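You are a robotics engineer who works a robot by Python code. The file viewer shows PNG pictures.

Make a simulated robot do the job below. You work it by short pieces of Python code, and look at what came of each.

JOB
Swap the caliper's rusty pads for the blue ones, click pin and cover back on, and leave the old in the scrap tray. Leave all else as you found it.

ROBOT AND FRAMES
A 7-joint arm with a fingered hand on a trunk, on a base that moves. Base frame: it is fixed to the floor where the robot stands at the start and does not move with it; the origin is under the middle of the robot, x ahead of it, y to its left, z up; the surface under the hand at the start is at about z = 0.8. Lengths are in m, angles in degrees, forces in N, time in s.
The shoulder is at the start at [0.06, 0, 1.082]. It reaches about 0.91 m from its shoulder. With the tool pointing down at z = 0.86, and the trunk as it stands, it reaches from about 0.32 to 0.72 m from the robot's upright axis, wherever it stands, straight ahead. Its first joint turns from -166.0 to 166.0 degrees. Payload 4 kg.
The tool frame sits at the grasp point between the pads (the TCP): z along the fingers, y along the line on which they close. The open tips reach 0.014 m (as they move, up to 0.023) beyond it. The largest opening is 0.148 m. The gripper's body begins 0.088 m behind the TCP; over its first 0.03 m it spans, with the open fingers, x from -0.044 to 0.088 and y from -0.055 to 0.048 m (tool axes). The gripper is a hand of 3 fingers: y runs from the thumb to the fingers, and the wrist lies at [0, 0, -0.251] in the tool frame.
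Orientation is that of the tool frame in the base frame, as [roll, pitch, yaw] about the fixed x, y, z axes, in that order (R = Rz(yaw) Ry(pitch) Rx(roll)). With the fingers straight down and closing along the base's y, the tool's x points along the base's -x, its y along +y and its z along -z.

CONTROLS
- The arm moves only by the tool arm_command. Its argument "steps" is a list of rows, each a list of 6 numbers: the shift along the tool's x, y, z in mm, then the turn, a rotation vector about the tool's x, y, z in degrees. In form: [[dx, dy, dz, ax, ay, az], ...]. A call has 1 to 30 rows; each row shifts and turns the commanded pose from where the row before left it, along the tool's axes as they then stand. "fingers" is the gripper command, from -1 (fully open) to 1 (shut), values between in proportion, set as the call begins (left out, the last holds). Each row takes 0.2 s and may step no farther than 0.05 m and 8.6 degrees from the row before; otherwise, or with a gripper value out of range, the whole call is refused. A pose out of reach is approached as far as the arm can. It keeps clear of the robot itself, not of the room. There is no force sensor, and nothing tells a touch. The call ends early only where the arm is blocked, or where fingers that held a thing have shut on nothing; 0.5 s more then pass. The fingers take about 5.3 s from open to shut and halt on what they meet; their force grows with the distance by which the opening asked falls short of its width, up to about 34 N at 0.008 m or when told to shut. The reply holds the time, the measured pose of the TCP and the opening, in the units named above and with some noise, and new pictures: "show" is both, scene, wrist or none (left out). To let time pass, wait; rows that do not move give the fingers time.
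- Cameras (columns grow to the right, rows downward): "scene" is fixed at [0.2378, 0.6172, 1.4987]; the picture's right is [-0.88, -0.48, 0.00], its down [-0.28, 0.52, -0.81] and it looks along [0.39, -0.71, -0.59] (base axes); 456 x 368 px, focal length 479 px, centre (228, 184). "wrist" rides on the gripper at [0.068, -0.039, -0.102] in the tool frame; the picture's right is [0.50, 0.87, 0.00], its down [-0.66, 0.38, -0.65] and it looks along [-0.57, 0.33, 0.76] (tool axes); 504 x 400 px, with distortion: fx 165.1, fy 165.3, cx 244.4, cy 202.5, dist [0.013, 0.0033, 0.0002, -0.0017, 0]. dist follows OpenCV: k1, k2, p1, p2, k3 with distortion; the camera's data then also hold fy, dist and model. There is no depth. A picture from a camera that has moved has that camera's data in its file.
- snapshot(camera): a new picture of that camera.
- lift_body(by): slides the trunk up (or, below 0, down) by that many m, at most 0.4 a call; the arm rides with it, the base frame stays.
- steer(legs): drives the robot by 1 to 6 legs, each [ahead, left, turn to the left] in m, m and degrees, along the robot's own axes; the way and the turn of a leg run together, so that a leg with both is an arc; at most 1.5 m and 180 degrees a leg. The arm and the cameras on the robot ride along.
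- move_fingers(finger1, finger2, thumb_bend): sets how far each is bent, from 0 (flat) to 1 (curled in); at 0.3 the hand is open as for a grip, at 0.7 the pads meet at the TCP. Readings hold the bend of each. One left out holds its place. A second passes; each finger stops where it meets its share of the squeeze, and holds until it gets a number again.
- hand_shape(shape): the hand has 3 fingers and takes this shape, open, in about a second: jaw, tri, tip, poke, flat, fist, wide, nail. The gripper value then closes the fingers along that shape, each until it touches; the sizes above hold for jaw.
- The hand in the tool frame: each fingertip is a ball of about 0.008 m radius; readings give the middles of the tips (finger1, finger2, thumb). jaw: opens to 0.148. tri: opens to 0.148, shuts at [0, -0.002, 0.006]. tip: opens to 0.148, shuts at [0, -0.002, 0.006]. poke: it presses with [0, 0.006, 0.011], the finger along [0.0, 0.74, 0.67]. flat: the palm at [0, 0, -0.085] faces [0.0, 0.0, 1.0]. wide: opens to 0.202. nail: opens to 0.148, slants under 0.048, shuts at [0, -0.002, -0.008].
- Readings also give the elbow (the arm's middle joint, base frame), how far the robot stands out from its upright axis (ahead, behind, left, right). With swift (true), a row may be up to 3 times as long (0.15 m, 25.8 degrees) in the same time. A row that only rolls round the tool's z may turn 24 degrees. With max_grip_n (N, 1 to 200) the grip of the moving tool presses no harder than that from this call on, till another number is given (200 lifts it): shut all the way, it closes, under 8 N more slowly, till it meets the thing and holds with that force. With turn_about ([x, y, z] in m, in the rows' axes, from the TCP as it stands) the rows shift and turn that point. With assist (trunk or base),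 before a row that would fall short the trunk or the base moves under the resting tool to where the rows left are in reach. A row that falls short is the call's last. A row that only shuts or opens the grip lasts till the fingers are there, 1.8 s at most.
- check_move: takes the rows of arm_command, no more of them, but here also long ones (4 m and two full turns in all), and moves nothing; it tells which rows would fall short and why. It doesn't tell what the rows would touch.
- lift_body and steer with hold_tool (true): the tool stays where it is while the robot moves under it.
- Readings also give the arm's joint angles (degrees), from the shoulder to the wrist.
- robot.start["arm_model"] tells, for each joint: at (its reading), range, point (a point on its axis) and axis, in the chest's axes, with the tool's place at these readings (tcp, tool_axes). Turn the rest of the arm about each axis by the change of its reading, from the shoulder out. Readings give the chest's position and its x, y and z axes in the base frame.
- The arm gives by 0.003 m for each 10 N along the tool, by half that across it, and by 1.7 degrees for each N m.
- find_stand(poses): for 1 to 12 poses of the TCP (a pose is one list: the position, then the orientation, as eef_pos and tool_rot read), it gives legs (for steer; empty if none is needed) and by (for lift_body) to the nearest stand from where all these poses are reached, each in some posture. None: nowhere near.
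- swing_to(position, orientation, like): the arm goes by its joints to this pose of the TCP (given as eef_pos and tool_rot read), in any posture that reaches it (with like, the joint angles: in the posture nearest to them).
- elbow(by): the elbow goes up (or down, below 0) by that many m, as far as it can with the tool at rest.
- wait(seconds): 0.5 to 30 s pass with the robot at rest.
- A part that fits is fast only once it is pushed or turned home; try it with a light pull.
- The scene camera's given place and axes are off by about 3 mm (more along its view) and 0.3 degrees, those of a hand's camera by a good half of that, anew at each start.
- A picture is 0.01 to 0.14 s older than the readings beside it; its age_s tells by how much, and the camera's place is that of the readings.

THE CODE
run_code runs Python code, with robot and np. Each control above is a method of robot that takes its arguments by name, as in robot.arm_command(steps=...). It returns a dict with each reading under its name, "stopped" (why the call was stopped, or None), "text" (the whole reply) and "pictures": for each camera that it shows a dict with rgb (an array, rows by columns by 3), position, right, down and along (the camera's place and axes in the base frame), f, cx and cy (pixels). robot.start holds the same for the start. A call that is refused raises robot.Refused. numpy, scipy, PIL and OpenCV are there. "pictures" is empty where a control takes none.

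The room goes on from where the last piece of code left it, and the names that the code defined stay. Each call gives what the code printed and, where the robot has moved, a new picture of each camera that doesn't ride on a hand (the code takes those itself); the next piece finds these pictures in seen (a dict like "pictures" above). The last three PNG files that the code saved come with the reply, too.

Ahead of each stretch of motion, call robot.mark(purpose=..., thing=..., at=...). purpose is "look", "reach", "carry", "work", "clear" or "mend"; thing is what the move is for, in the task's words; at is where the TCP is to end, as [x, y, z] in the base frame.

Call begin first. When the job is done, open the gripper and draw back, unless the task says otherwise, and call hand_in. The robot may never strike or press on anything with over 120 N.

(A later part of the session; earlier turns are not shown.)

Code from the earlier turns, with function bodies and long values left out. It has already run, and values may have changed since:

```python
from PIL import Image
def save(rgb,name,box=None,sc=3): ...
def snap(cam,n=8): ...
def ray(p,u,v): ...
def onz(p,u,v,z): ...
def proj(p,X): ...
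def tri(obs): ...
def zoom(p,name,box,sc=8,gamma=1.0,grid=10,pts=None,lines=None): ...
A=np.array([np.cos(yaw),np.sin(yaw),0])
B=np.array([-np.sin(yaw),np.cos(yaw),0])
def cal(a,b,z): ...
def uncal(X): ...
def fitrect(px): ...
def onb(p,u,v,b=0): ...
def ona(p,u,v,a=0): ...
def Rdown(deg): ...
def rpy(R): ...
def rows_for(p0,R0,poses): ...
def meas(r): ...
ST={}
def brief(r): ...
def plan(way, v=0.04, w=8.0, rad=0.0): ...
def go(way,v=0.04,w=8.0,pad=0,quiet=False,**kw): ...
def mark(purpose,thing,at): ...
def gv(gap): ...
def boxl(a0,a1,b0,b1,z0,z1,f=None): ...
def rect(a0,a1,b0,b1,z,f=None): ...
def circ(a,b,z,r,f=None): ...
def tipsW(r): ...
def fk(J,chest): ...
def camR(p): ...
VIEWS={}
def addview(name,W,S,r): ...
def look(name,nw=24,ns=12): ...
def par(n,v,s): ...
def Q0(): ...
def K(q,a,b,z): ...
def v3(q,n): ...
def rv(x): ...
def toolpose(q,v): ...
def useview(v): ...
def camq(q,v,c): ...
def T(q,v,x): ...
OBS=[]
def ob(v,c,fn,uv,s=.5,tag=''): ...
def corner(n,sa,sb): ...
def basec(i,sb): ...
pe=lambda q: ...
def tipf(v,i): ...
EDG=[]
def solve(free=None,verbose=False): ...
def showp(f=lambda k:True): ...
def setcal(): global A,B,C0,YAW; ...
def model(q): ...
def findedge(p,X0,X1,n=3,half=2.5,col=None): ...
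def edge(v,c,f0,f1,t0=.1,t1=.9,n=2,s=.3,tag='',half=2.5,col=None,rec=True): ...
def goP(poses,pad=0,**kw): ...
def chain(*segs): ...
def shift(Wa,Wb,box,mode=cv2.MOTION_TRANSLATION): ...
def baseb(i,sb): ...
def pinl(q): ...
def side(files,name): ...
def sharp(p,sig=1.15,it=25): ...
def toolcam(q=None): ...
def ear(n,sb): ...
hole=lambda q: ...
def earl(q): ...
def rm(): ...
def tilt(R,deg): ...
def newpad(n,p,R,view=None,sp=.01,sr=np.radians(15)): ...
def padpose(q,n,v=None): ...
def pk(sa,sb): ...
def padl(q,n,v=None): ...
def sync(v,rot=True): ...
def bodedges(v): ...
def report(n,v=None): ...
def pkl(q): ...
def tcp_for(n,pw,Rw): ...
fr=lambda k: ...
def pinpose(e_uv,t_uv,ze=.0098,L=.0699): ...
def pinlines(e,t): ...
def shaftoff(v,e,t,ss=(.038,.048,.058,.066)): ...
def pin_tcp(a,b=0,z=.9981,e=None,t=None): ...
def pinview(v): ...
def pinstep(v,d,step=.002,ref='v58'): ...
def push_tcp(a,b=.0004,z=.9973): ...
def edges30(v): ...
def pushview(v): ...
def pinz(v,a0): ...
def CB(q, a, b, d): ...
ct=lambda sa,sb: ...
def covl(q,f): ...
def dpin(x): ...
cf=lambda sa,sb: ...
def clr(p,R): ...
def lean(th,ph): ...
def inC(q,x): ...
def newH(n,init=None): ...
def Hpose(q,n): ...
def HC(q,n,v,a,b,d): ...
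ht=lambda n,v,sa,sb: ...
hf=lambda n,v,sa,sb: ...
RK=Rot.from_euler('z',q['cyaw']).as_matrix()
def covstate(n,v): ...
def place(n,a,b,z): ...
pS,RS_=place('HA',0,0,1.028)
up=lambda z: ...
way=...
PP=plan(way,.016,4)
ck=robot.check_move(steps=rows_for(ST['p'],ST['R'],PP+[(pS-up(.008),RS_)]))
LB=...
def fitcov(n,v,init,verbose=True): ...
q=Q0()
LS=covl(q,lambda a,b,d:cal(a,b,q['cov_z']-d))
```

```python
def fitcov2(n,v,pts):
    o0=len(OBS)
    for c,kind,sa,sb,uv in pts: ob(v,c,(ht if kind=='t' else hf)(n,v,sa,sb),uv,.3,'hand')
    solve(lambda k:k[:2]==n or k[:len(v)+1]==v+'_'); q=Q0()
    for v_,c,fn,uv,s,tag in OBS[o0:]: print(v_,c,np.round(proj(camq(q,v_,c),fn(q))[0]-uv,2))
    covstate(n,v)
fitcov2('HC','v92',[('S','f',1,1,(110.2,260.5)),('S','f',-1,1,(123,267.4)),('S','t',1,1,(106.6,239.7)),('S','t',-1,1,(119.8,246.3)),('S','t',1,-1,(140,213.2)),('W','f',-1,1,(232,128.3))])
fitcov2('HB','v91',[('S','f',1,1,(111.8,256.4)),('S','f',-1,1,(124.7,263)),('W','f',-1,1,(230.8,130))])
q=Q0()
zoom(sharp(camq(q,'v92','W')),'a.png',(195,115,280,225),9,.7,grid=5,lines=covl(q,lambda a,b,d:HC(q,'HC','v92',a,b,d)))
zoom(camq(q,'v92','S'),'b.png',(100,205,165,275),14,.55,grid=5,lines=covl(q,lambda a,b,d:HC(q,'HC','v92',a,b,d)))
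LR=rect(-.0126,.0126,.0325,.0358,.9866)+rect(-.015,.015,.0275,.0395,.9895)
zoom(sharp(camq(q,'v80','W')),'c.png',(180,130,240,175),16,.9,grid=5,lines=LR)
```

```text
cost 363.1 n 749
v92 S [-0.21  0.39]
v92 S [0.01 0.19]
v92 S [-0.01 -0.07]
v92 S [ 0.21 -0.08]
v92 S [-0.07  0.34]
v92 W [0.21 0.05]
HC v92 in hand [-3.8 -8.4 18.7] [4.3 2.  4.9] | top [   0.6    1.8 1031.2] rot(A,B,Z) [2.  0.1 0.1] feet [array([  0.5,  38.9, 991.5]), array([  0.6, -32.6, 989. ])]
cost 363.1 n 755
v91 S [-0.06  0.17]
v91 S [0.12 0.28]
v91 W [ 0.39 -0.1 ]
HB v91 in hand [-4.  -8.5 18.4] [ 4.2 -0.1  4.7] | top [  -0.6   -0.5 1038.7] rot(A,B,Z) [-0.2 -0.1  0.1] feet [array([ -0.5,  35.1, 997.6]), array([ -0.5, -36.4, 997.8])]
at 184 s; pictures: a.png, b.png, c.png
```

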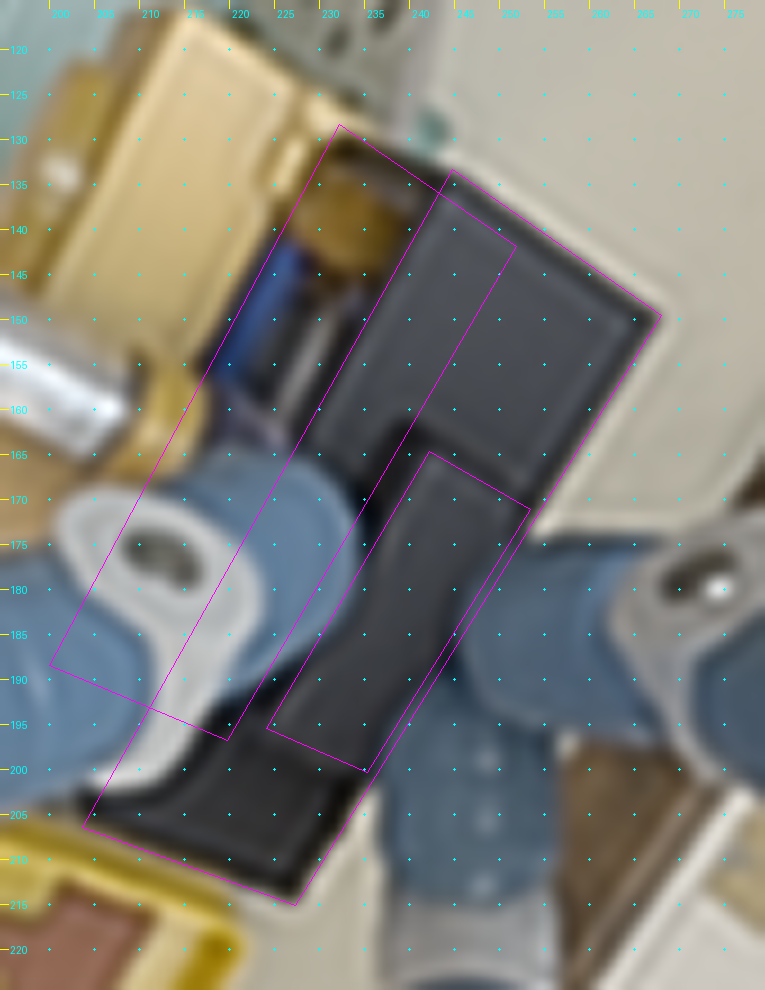

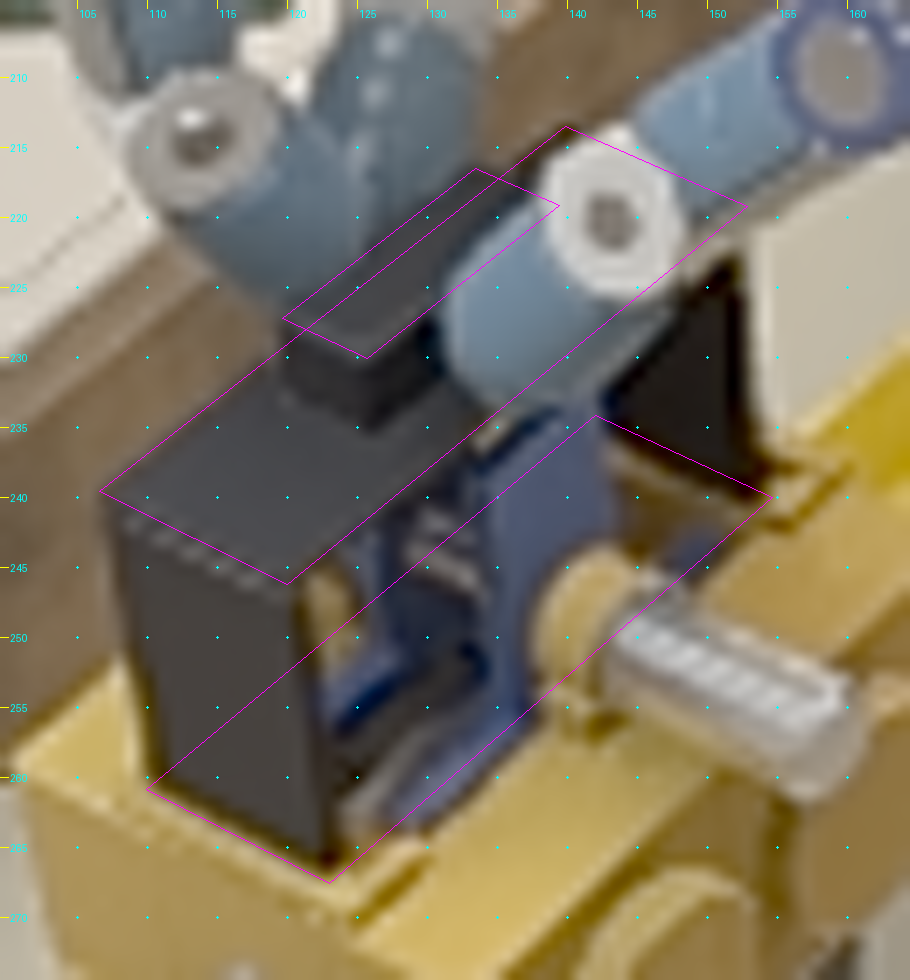

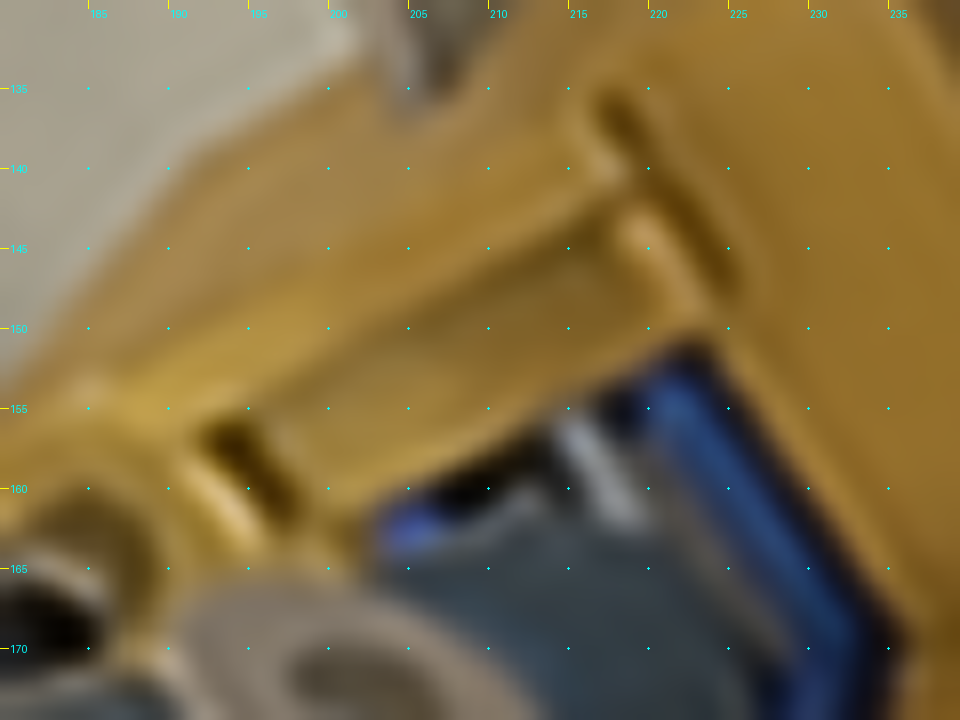

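```python
mark('mend','cover',pS)
p0=ST['p'].copy()
r=go([(p0+up(.0022)-B*.0005,ST['R']),(p0+up(.0028)-B*.0018-A*.0004,ST['R'])],v=.002,pad=1)
look('v93'); fitcov('HD','v93','HC'); q=Q0()
for box in [(236,128,270,158),(205,200,233,220)]:
    print(shift(VIEWS['v91']['W'],VIEWS['v93']['W'],box),shift(VIEWS['v92']['W'],VIEWS['v93']['W'],box))
LS=rect(-q['cov_a'],q['cov_a'],-q['cov_b'],q['cov_b'],.993)+rect(-q['cov_a'],q['cov_a'],-q['cov_b'],q['cov_b'],1.034)
zoom(sharp(camq(q,'v93','W')),'a.png',(210,110,275,165),15,.7,grid=5,lines=LS)
zoom(camq(q,'v93','S'),'b.png',(100,205,165,275),14,.55,grid=5,lines=LS)
```

```text
t 184.9 stop None p [0.6153 0.2183 1.0554] cal [ 0.0049 -0.0013  1.0554] rot [169.6, -20.2, 93.3] gap 0.0109 bend [0.7, 0.68, 0.65]
  tips [[0.0068, 0.0062, 0.0049], [-0.0079, 0.0056, 0.0082], [0.0002, -0.0202, 0.0073]] J [27.3, 30.8, 60.7, 95.3, -15.7, 50.9, 31.9] chest [0.0794, 0.0007, 1.0813]
  err mm [-0.5  2.4  0.6] deg [-0.14  0.08 -0.09]
v93 eef [ 0.0049 -0.0013  1.0554] cam [ 0.0077 -0.0014  1.055 ] fk [ 0.0057 -0.0017  1.054 ] cmd [ 0.0056 -0.0037  1.0548] rot [169.63 -20.29  93.25]
cost 372.5 n 771
cost 372.6 n 771
W bod b1 [0.39 0.39]
W bod a0 [-0.02  0.28]
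W c b1 [ 0.08 -0.04]
W c a1 [ 0.08 -0.02]
W c a1b [-0.12]
W c b0 [-0.05 -0.07]
S leg a1 [0.2]
S leg a1 up [-0.06]
S top a1 [-0.06]
S leg b0 [-0.11 -0.19]
HD v93 in hand [-4.2 -8.5 18.7] [5.8 2.4 5. ] | top [   0.6    0.  1034.9] rot(A,B,Z) [2.2 1.6 0.6] feet [array([ -0.8,  37.4, 995.3]), array([ -0.1, -34.2, 992.5])]
(array([-0.07, -0.29]), 0.999) (array([-0.44,  0.09]), 0.996)
(array([-0.2 , -0.09]), 0.993) (array([-0.04, -0.08]), 0.985)
at 185 s; pictures: scene, a.png, b.png
```

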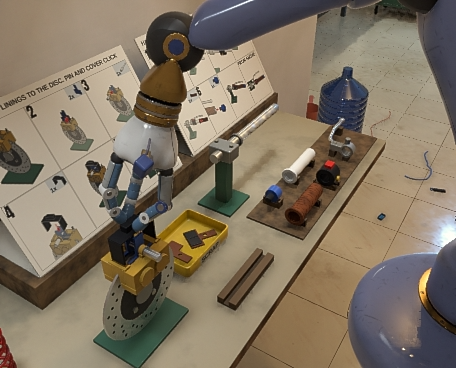

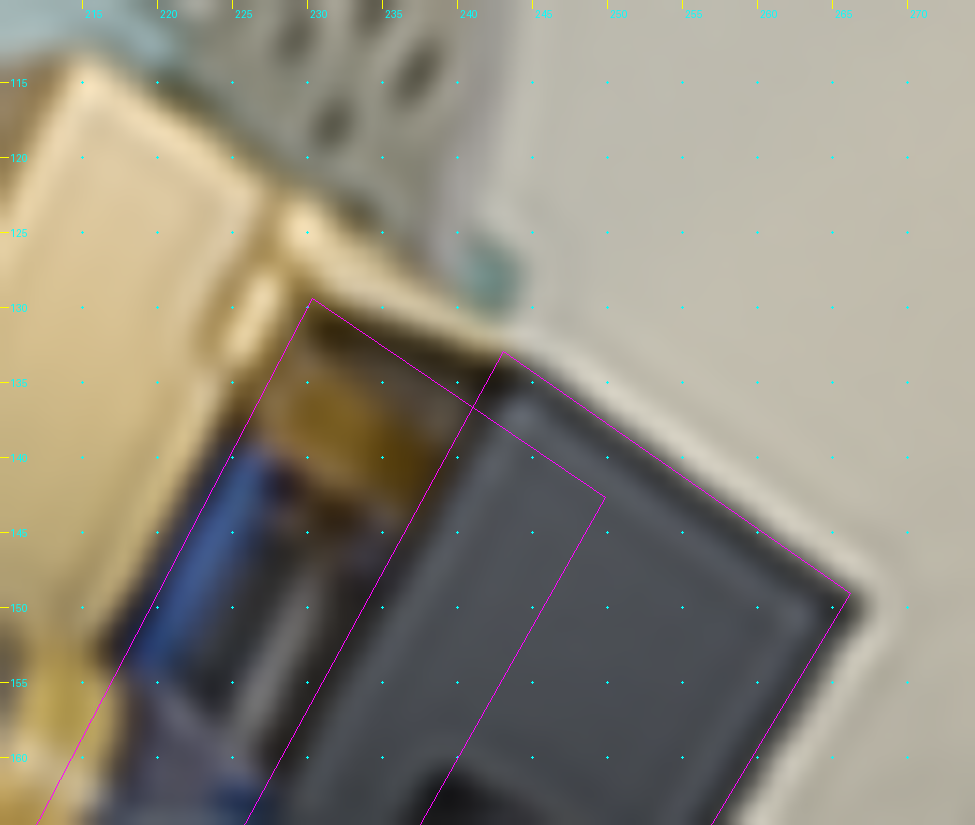

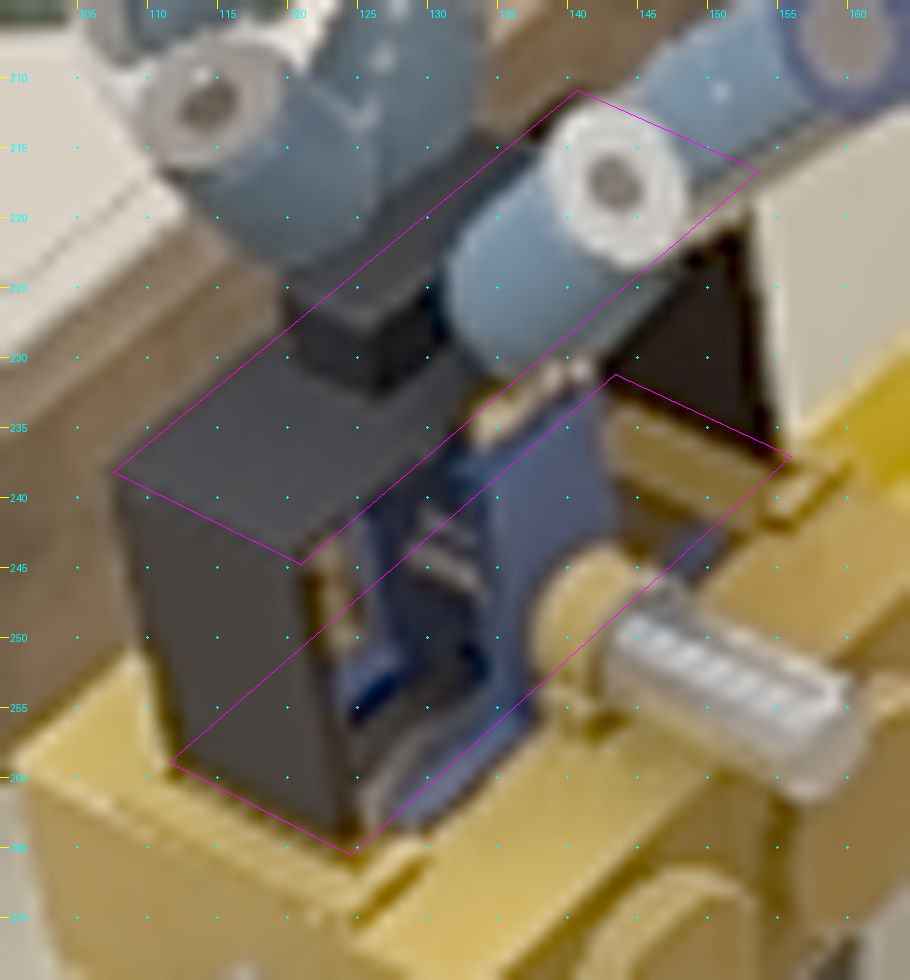

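```python
mark('carry','cover',pS)
p0=ST['p'].copy()
r=go([(p0+up(-.001)-B*.0008,ST['R']),(p0+up(-.0052)-B*.0008,ST['R'])],v=.002,pad=1)
look('v94'); fitcov('HE','v94','HC'); q=Q0()
for box in [(236,128,270,158),(205,200,233,220)]:
    print(shift(VIEWS['v93']['W'],VIEWS['v94']['W'],box))
LS=rect(-q['cov_a'],q['cov_a'],-q['cov_b'],q['cov_b'],.991)+rect(-q['cov_a'],q['cov_a'],-q['cov_b'],q['cov_b'],1.028)
zoom(sharp(camq(q,'v94','W')),'a.png',(210,110,275,165),15,.7,grid=5,lines=LS)
zoom(camq(q,'v94','S'),'b.png',(100,205,165,275),14,.55,grid=5)
```

```text
t 186.4 stop None p [0.6165 0.2172 1.0503] cal [ 0.0062 -0.0024  1.0503] rot [169.6, -20.2, 93.4] gap 0.0125 bend [0.69, 0.7, 0.62]
  tips [[0.0089, 0.0036, 0.0065], [-0.0063, 0.0041, 0.0054], [0.0001, -0.0239, 0.0058]] J [27.1, 31.1, 60.3, 95.6, -16.0, 50.3, 31.9] chest [0.0793, 0.0006, 1.0812]
  err mm [0.7 2.1 0.7] deg [-0.14  0.08  0.01]
v94 eef [ 0.0062 -0.0024  1.0503] cam [ 0.0064 -0.0029  1.0495] fk [ 0.0068 -0.0024  1.0496] cmd [ 0.0056 -0.0045  1.0496] rot [169.59 -20.2   93.29]
cost 372.4 n 787
cost 371.9 n 787
W bod b1 [0.3 0.2]
W bod a0 [-0.1  0.1]
W c b1 [ 0.09 -0.1 ]
W c a1 [-0.02 -0.11]
W c a1b [-0.06]
W c b0 [ 0.03 -0.08]
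S leg a1 [0.16]
S leg a1 up [-0.12]
S top a1 [0.18]
S leg b0 [-0.14 -0.05]
HE v94 in hand [ -3.  -10.8  16.2] [3.7 3.  3.4] | top [  -1.4   -0.7 1032.2] rot(A,B,Z) [ 2.7 -1.1  1.4] feet [array([ -1.6,  37. , 992.9]), array([  0.2, -34.5, 989.5])]
(array([-1.05, -1.28]), 0.996)
(array([-1.13, -0.37]), 0.945)
at 186 s; pictures: scene, a.png, b.png
```

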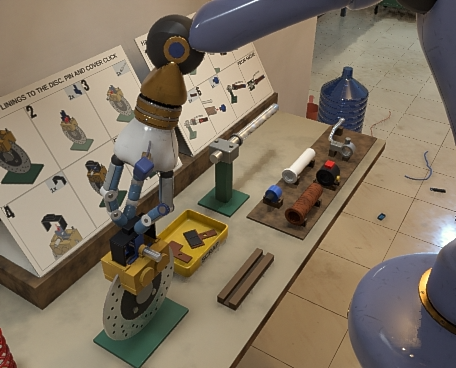

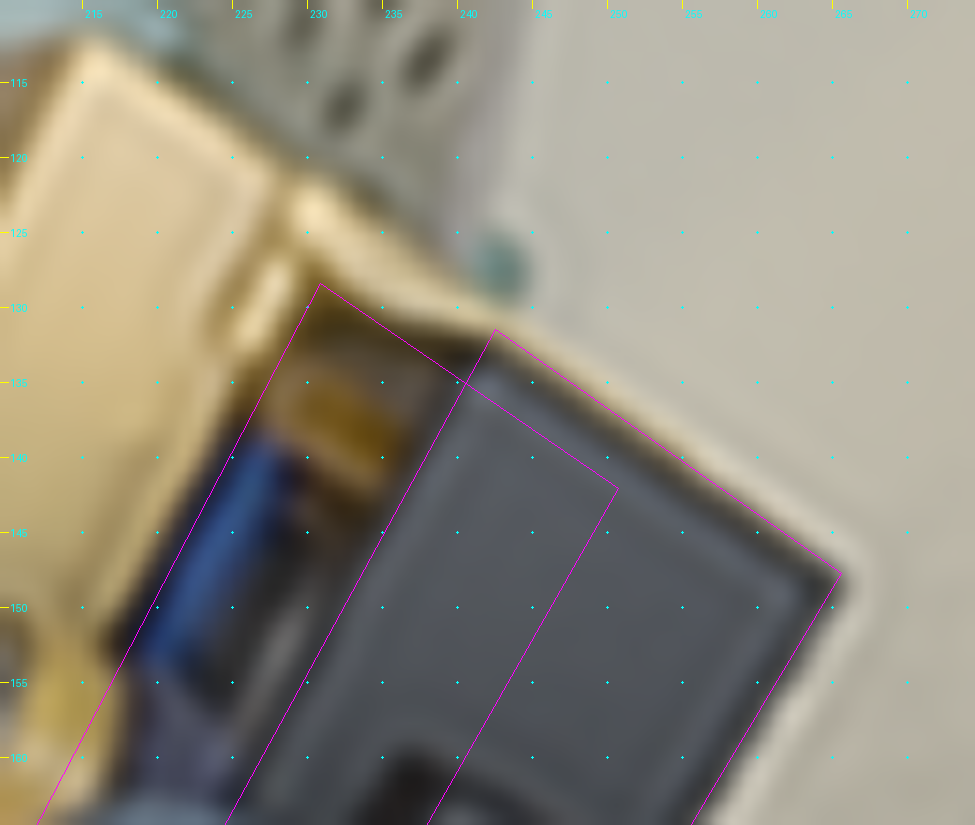

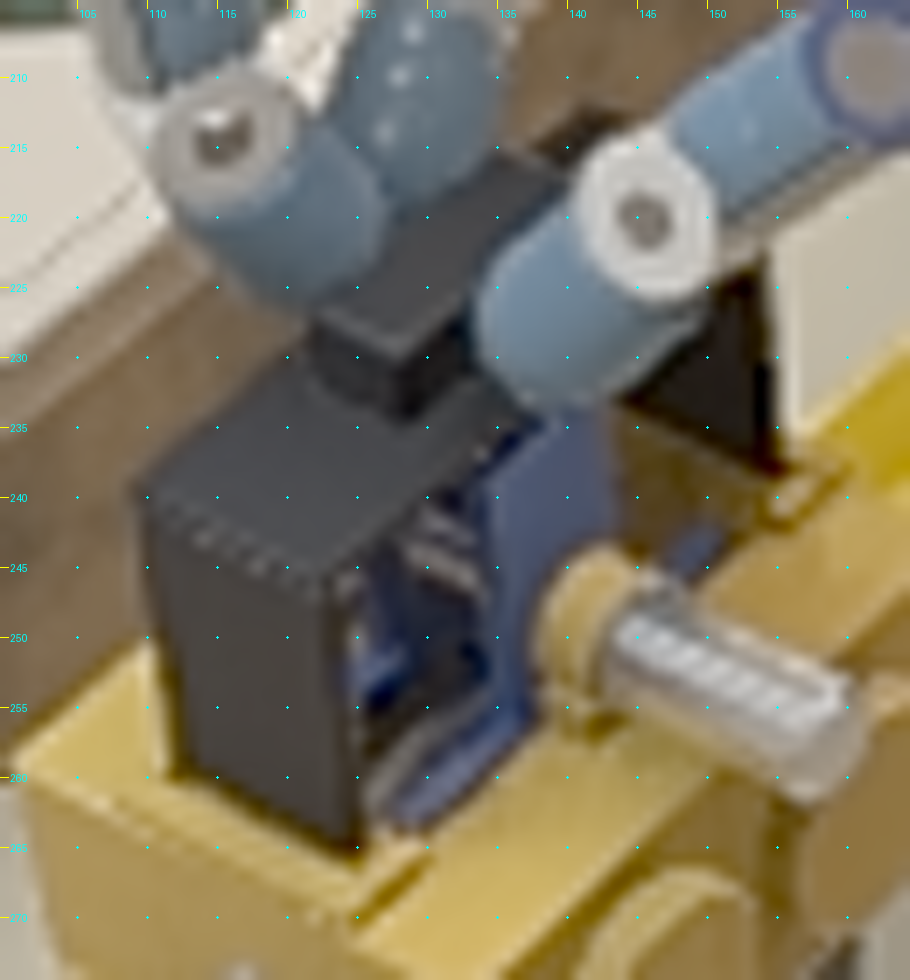

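```python
fitcov2('HE','v94',[('S','t',1,1,(108.6,238.9)),('S','t',-1,1,(122,246.1)),('S','t',1,-1,(141.2,211.9)),('W','f',-1,1,(230.6,128.6))])
q=Q0()
zoom(camq(q,'v94','S'),'a.png',(100,205,165,275),14,.55,grid=5,lines=covl(q,lambda a,b,d:HC(q,'HE','v94',a,b,d)))
def strip(vs,c,box,sc,g,fn):
    ims=[]
    for v in vs:
        zoom(camq(Q0(),v,c),'t.png',box,sc,g,grid=5); ims.append(np.array(Image.open('t.png')))
    import os; os.remove('t.png')
    Image.fromarray(np.hstack(ims)).save(fn)
strip(['v0','v94','v87'],'S',(138,224,163,248),22,.55,'b.png')
strip(['v0','v94','v87'],'S',(106,250,133,274),21,.7,'c.png')
```

```text
cost 377.3 n 795
v94 S [0.03 0.22]
v94 S [ 0.24 -0.02]
v94 S [0.2  0.16]
v94 W [ 0.07 -0.09]
HE v94 in hand [ -3.1 -10.5  17. ] [2.7 0.7 3.7] | top [  -1.    -0.5 1031.9] rot(A,B,Z) [ 0.6 -1.9  0.6] feet [array([  0. ,  35.7, 991.3]), array([  0.8, -35.9, 990.5])]
at 186 s; pictures: a.png, b.png, c.png
```

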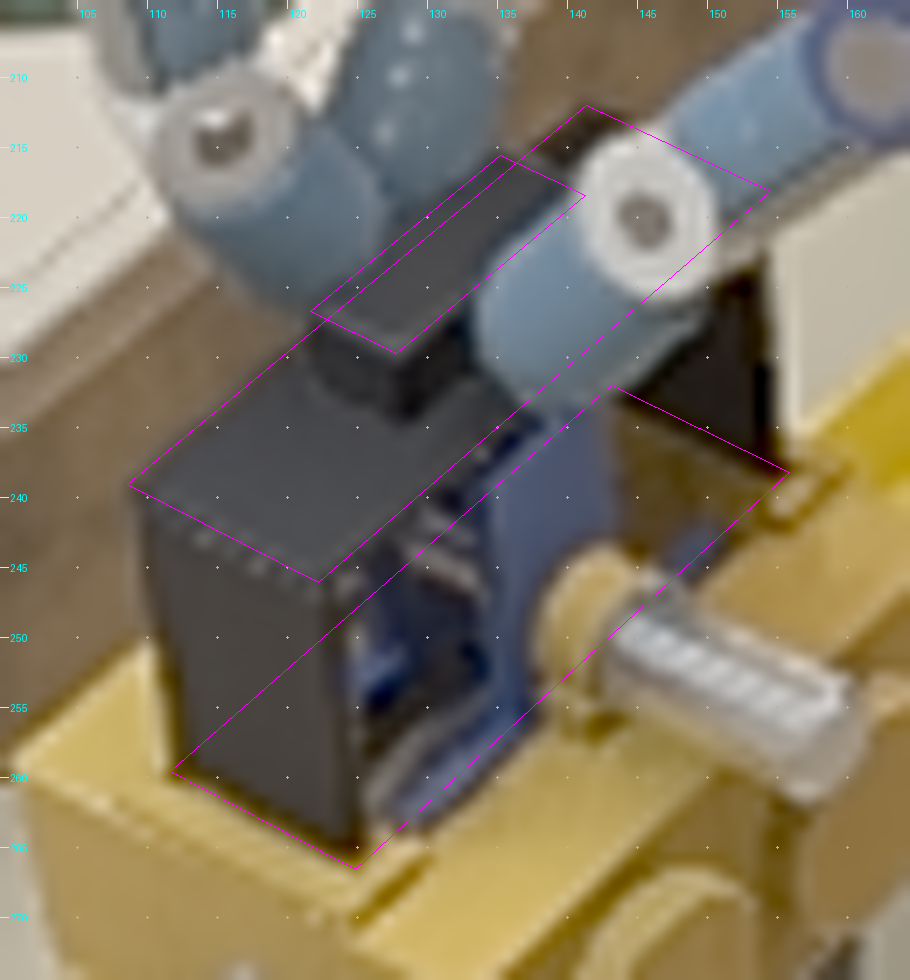

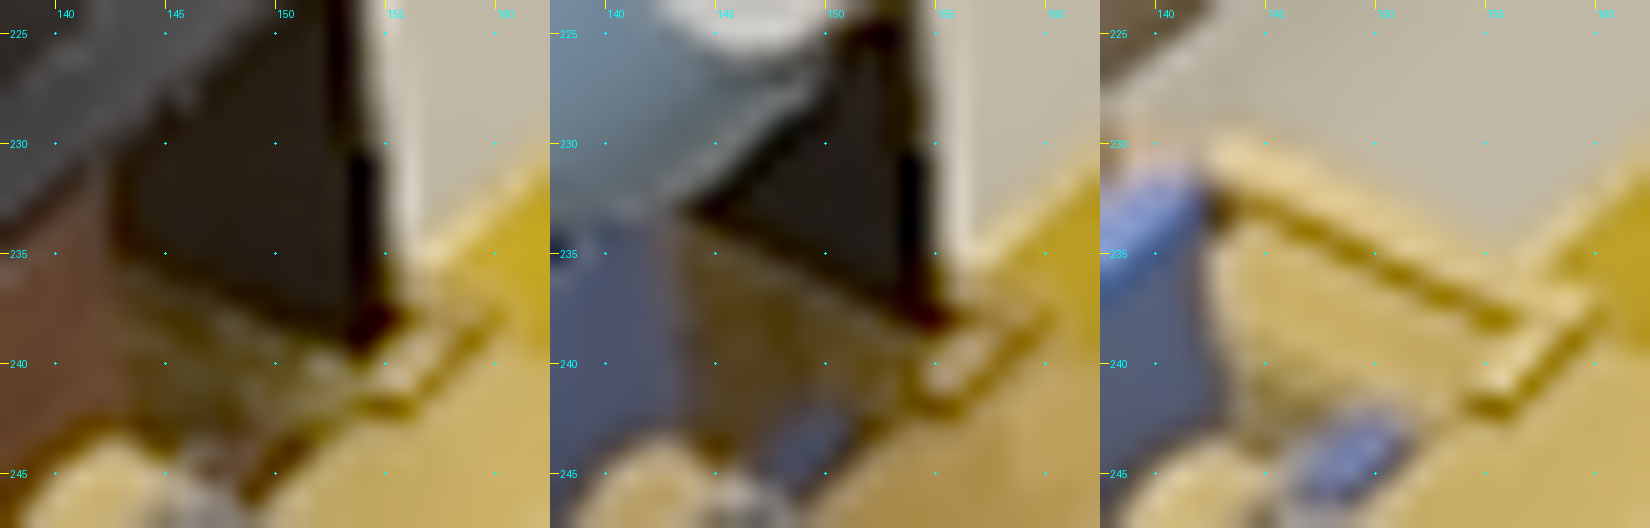

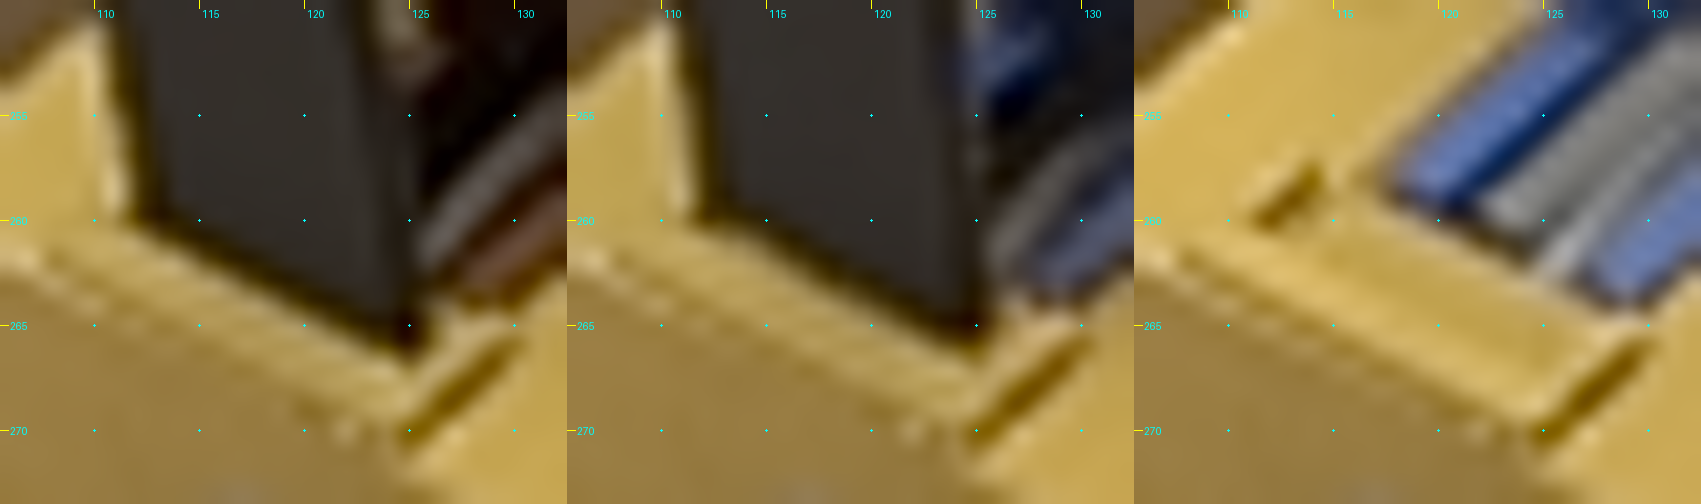

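```python
p0=ST['p'].copy(); tgt=p0+up(-.0032)+A*.0012+B*.0003
mark('work','cover',tgt)
r=go([(tgt,ST['R'])],v=.0015,pad=1)
def covview(v,n,init):
    look(v); fitcov(n,v,init,False); q=Q0()
    LS=rect(-q['cov_a'],q['cov_a'],-q['cov_b'],q['cov_b'],.990)+rect(-q['cov_a'],q['cov_a'],-q['cov_b'],q['cov_b'],1.028)
    zoom(sharp(camq(q,v,'W')),'a.png',(195,110,275,220),9,.7,grid=5,lines=LS)
    strip(['v0',v],'S',(102,205,162,275),14,.55,'b.png')
covview('v95','HF','HE')
```

```text
t 187.9 stop None p [0.6167 0.2178 1.0496] cal [ 0.0064 -0.0018  1.0496] rot [169.6, -20.2, 93.4] gap 0.0124 bend [0.69, 0.7, 0.63]
  tips [[0.0072, 0.0032, 0.0066], [-0.0063, 0.0041, 0.0054], [0.0004, -0.0218, 0.0077]] J [27.0, 31.3, 60.2, 95.6, -16.0, 50.2, 31.9] chest [0.0788, 0.0005, 1.0812]
  err mm [-0.3  2.4  3.2] deg [-0.14  0.08  0.01]
v95 eef [ 0.0064 -0.0018  1.0496] cam [ 0.006  -0.0026  1.049 ] fk [ 0.007  -0.002   1.0483] cmd [ 0.0068 -0.0042  1.0464] rot [169.59 -20.22  93.31]
cost 379.6 n 811
cost 380.7 n 811
HF v95 in hand [ -2.6 -10.3  15.9] [2.8 3.5 2.1] | top [  -1.3   -0.2 1032.2] rot(A,B,Z) [ 3.2 -2.4  2.4] feet [array([ -1.2,  37.8, 993.2]), array([  1.9, -33.6, 989.3])]
at 188 s; pictures: scene, a.png, b.png
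```

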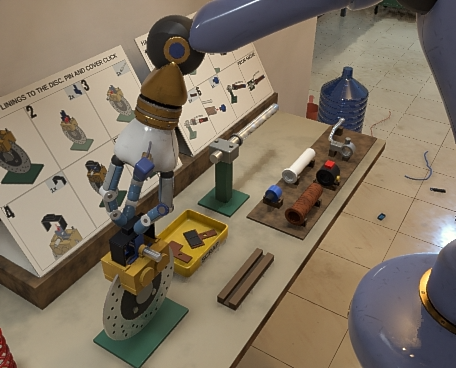

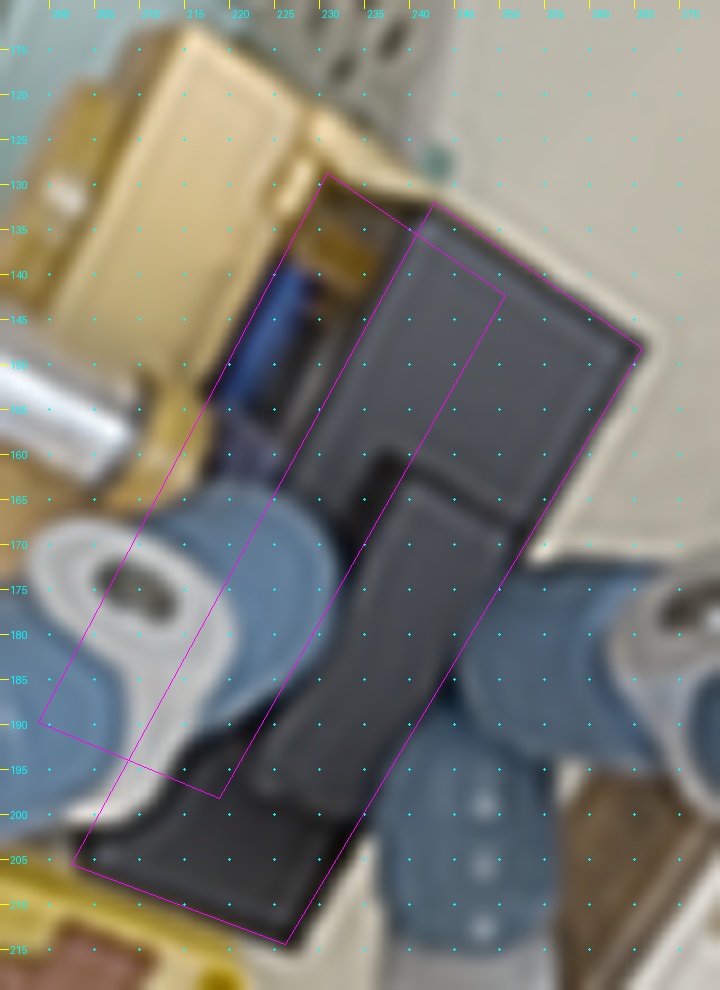

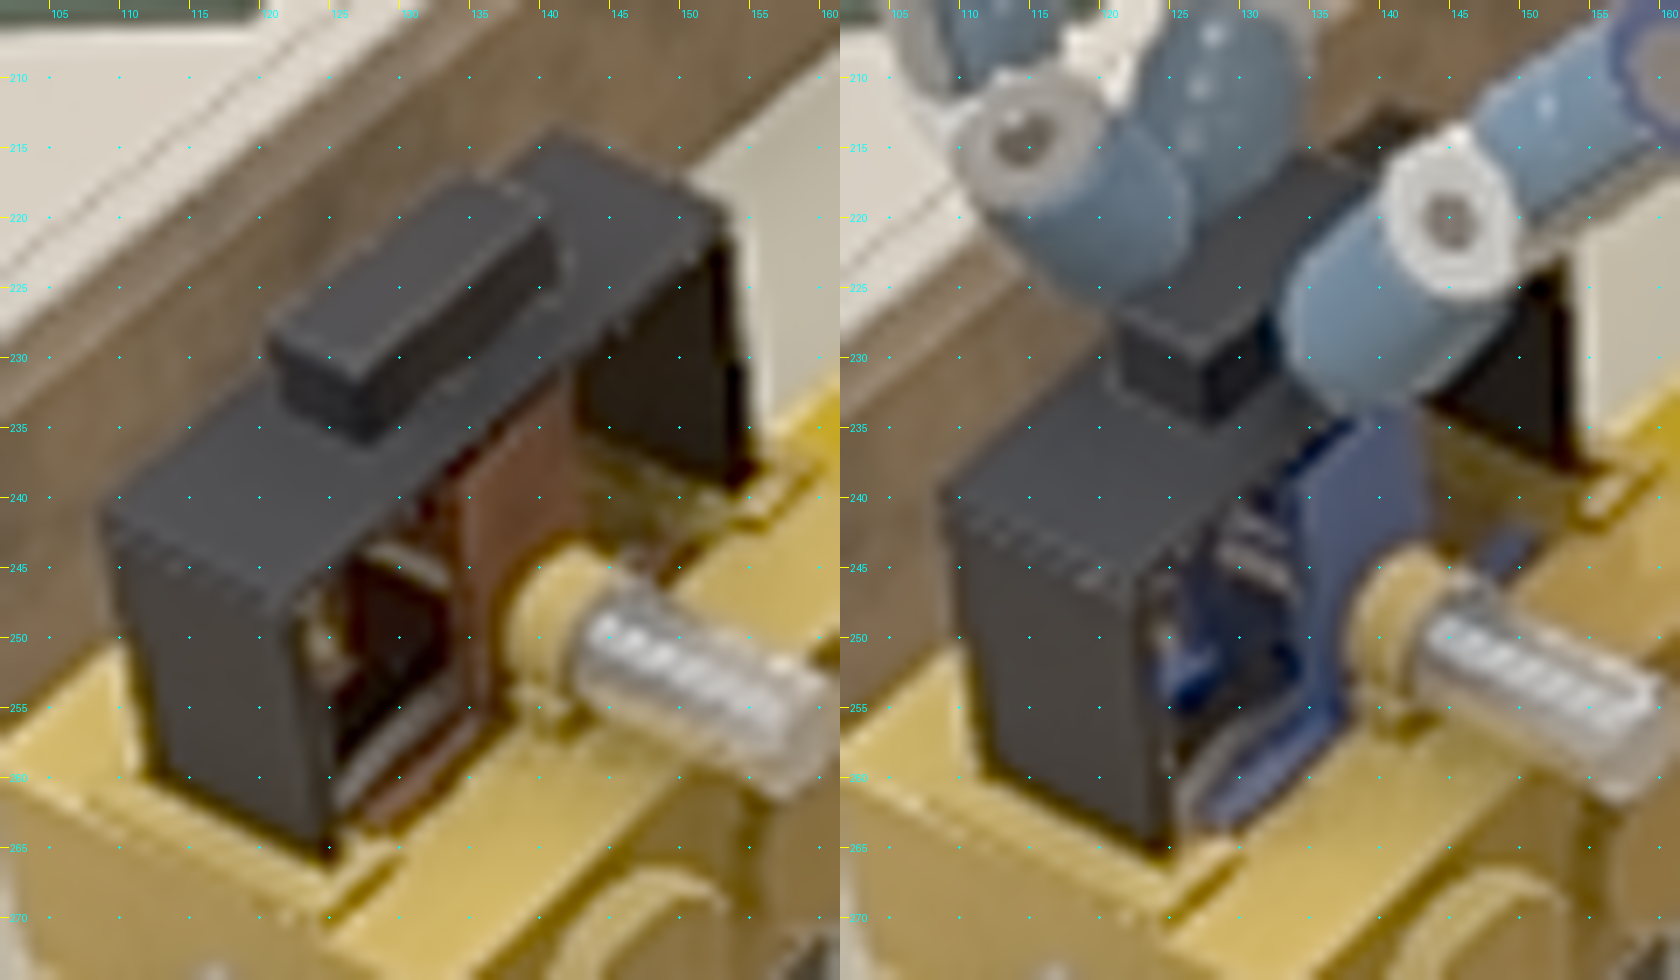

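```python
def gray(v,c='S'):
    return VIEWS[v][c]['rgb'].astype(float)@np.array([.4,.4,.2])
def hedge(v,y,x0,x1,c='S'):
    g=gray(v,c)[y,x0:x1]; d=np.diff(g); i=np.argmax(abs(d)); w=(d*np.sign(d[i]))[max(i-1,0):i+2].clip(0); xs=np.arange(len(d))[max(i-1,0):i+2]
    return x0+.5+(w*xs).sum()/w.sum()
def vedge(v,x,y0,y1,c='S'):
    g=gray(v,c)[y0:y1,x]; d=np.diff(g); i=np.argmax(abs(d)); w=(d*np.sign(d[i]))[max(i-1,0):i+2].clip(0); xs=np.arange(len(d))[max(i-1,0):i+2]
    return y0+.5+(w*xs).sum()/w.sum()
def covedges(v):
    print(v,'far leg low %.2f high %.2f | near leg low %.2f | far foot bottom %.2f | near foot bottom %.2f'%(np.mean([hedge(v,y,151,159) for y in range(230,235)]),np.mean([hedge(v,y,151,159) for y in range(224,228)]),np.mean([hedge(v,y,107,115) for y in range(253,259)]),np.mean([vedge(v,x,231,242) for x in range(147,152)]),np.mean([vedge(v,x,256,269) for x in range(114,123)])), 'ref %.2f'%np.mean([hedge(v,y,99,107) for y in range(262,270)]))
for v in ('v0','v2','v3','v4','v91','v92','v93','v94','v95'): covedges(v)
q=Q0(); Sx=camq(q,'v95','S')
for P_ in (cal(-.0126,-.0358,.995),cal(.0126,.0358,.995)):
    print([np.round(proj(Sx,[P_+d*.001])[0]-proj(Sx,[P_])[0],2) for d in (A,B,up(1))])
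def strip2(vs,box,sc,g,fn):
    ims=[]
    for v in vs:
        zoom(sharp(camq(Q0(),v,'W')),'t.png',box,sc,g,grid=5); ims.append(np.array(Image.open('t.png')))
    import os; os.remove('t.png')
    Image.fromarray(np.hstack(ims)).save(fn)
strip2(['v93','v94','v95'],(218,116,246,144),20,.8,'a.png')
strip(['v0','v95','v87'],'S',(138,224,163,248),22,.55,'b.png')
LR=rect(-.0126,.0126,-.0358,-.0325,.9866)+rect(-.0132,.0132,-.0364,-.028,.990)+rect(-.0155,.0155,-.0395,-.028,.990)
zoom(sharp(camq(q,'v80','W')),'c.png',(180,130,240,175),16,.9,grid=5,lines=LR)
```

```text
v0 far leg low 155.19 high 154.33 | near leg low 111.12 | far foot bottom 238.11 | near foot bottom 263.50 ref 102.22
v2 far leg low 155.19 high 154.32 | near leg low 111.10 | far foot bottom 238.58 | near foot bottom 263.50 ref 102.24
v3 far leg low 155.19 high 155.55 | near leg low 111.09 | far foot bottom 232.85 | near foot bottom 263.51 ref 102.22
v4 far leg low 155.19 high 154.33 | near leg low 111.13 | far foot bottom 238.52 | near foot bottom 263.51 ref 102.24
v91 far leg low 155.76 high 154.99 | near leg low 111.95 | far foot bottom 233.85 | near foot bottom 263.68 ref 102.24
v92 far leg low 153.50 high 153.13 | near leg low 109.26 | far foot bottom 238.97 | near foot bottom 264.93 ref 102.24
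v93 far leg low 154.81 high 154.05 | near leg low 110.68 | far foot bottom 235.46 | near foot bottom 263.47 ref 102.24
v94 far leg low 155.19 high 154.67 | near leg low 111.16 | far foot bottom 236.03 | near foot bottom 263.22 ref 102.25
v95 far leg low 154.23 high 154.07 | near leg low 110.70 | far foot bottom 236.60 | near foot bottom 263.30 ref 102.25
[array([-0.51, -0.24]), array([-0.41,  0.37]), array([-0.05, -0.48])]
[array([-0.51, -0.26]), array([-0.48,  0.41]), array([-0.09, -0.49])]
at 188 s; pictures: a.png, b.png, c.png
```

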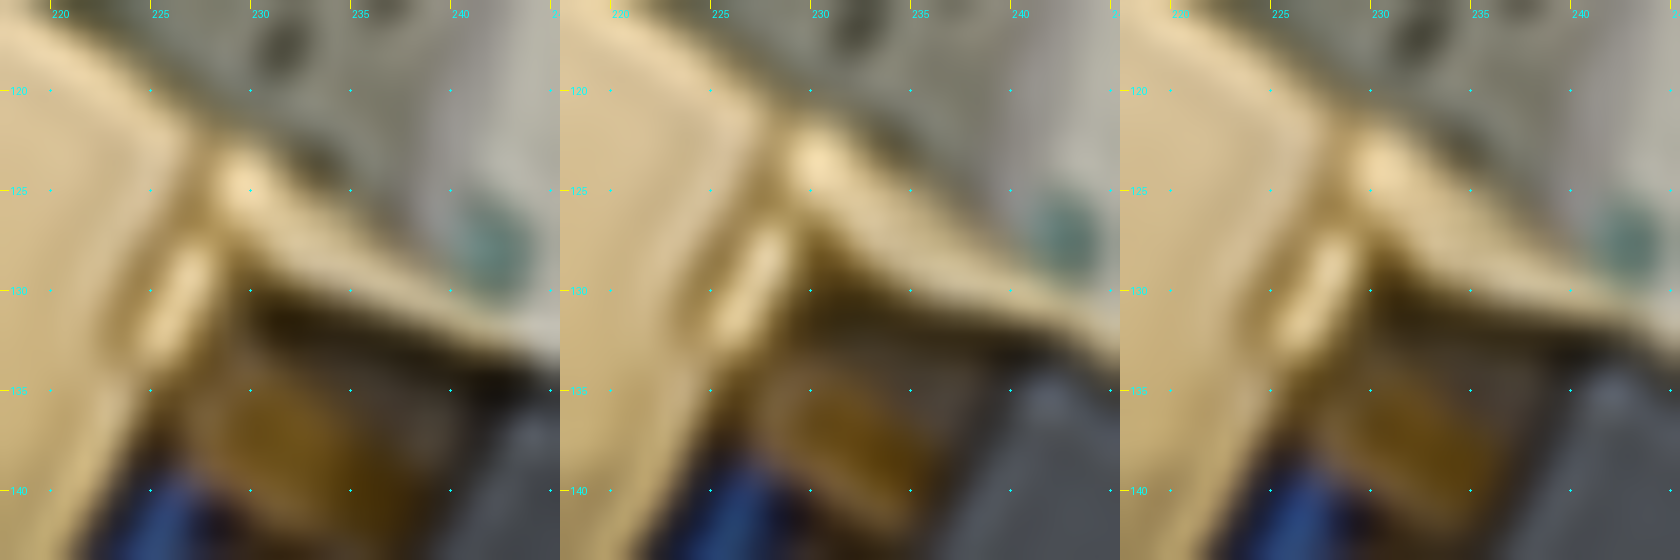

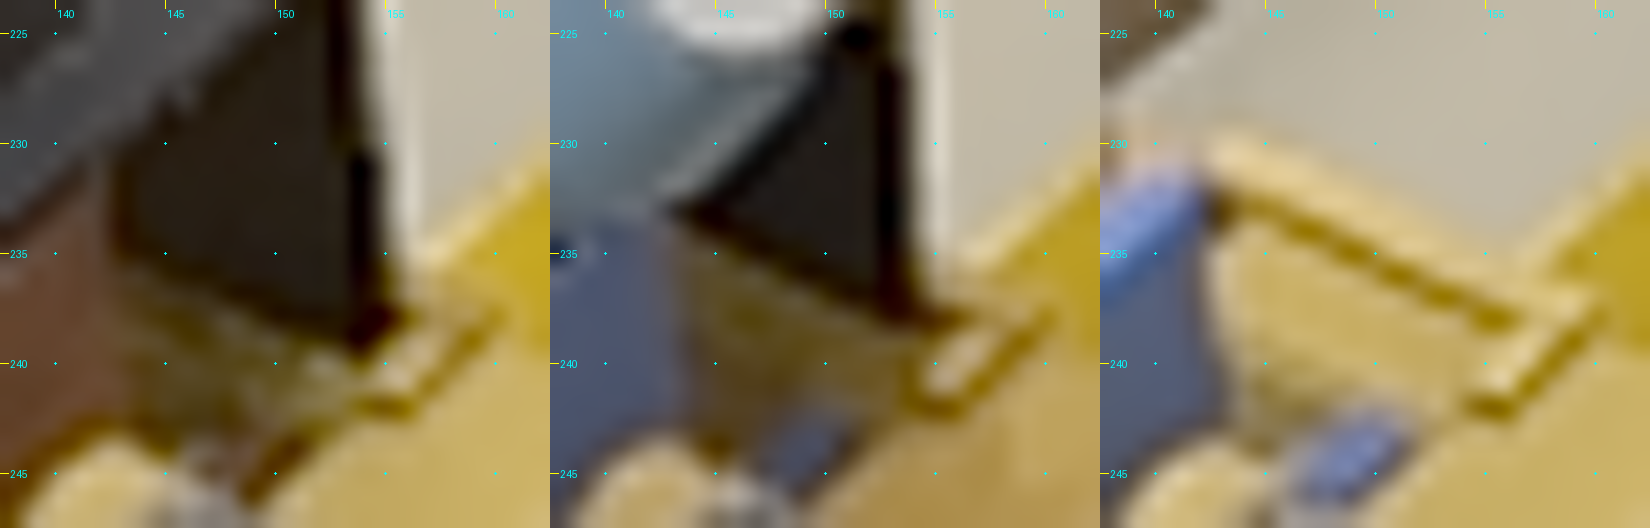

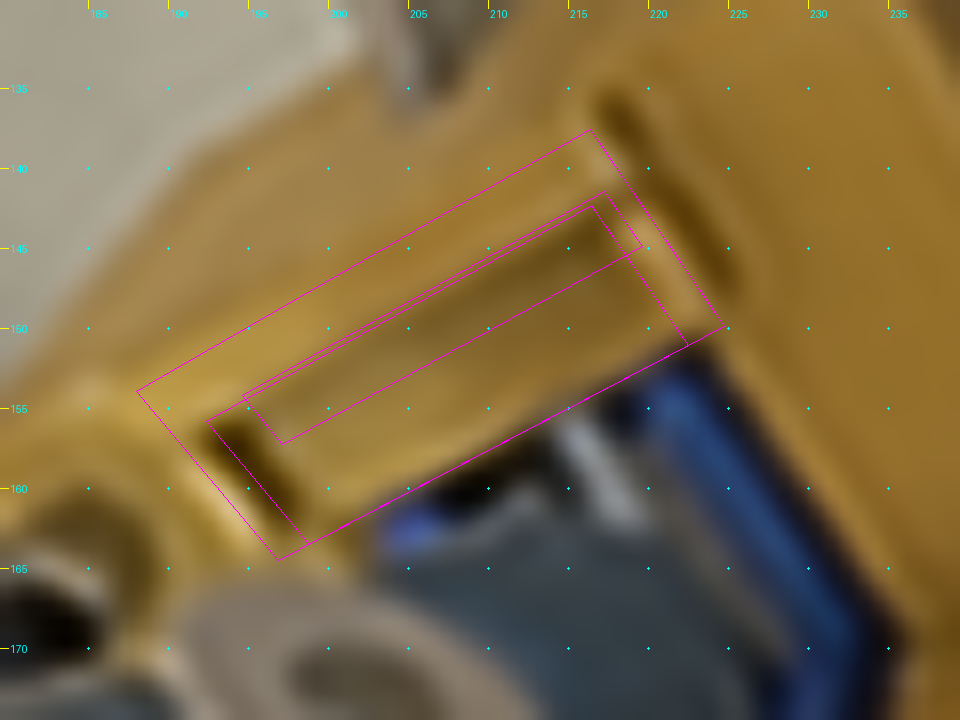

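```python
def corr(dt,dr,piv):
    Rc=rv(RK@np.radians(dr)); return (piv+Rc@(ST['p']-piv)+RK@np.array(dt)/1000,Rc@ST['R'])
tg=corr([-1.0,-1.2,2.3],[-.7,2.2,-1.0],cal(0,0,.991))
mark('mend','cover',tg[0])
r=go([tg],v=.0015,w=1.2,pad=1)
covview('v96','HG','HE'); covedges('v0'); covedges('v94'); covedges('v96')
strip2(['v94','v95','v96'],(218,116,246,144),20,.8,'c.png')
```

```text
t 189.4 stop None p [0.6179 0.2168 1.0502] cal [ 0.0076 -0.0027  1.0502] rot [171.8, -19.8, 91.8] gap 0.0148 bend [0.67, 0.7, 0.64]
  tips [[0.0134, 0.0056, 0.0042], [-0.0063, 0.0062, 0.0063], [0.0, -0.0213, 0.0056]] J [26.4, 32.9, 60.8, 93.3, -17.3, 53.5, 33.9] chest [0.0791, 0.0007, 1.0807]
  err mm [-0.1  2.2  1.8] deg [-0.07 -0.11  0.17]
v96 eef [ 0.0076 -0.0027  1.0502] cam [ 0.0063 -0.0035  1.0492] fk [ 0.0077 -0.0029  1.0497] cmd [ 0.0079 -0.0048  1.0484] rot [171.8  -19.77  91.8 ]
no edge v96 W c a1
no edge v96 W c a1b
no edge v96 S top a1
no edge v96 S leg b0
cost 381.9 n 821
cost 387.0 n 827
HG v96 in hand [-1.9 -7.7 16.1] [4.5 4.  1.5] | top [   1.6   -0.1 1033.1] rot(A,B,Z) [2.9 1.1 2.8] feet [array([ -1. ,  37.6, 994. ]), array([  2.5, -33.8, 990.4])]
v0 far leg low 155.19 high 154.33 | near leg low 111.12 | far foot bottom 238.11 | near foot bottom 263.50 ref 102.22
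v94 far leg low 155.19 high 154.67 | near leg low 111.16 | far foot bottom 236.03 | near foot bottom 263.22 ref 102.25
v96 far leg low 153.71 high 152.96 | near leg low 110.43 | far foot bottom 236.02 | near foot bottom 263.28 ref 102.24
at 189 s; pictures: scene, a.png, b.png, c.png
```

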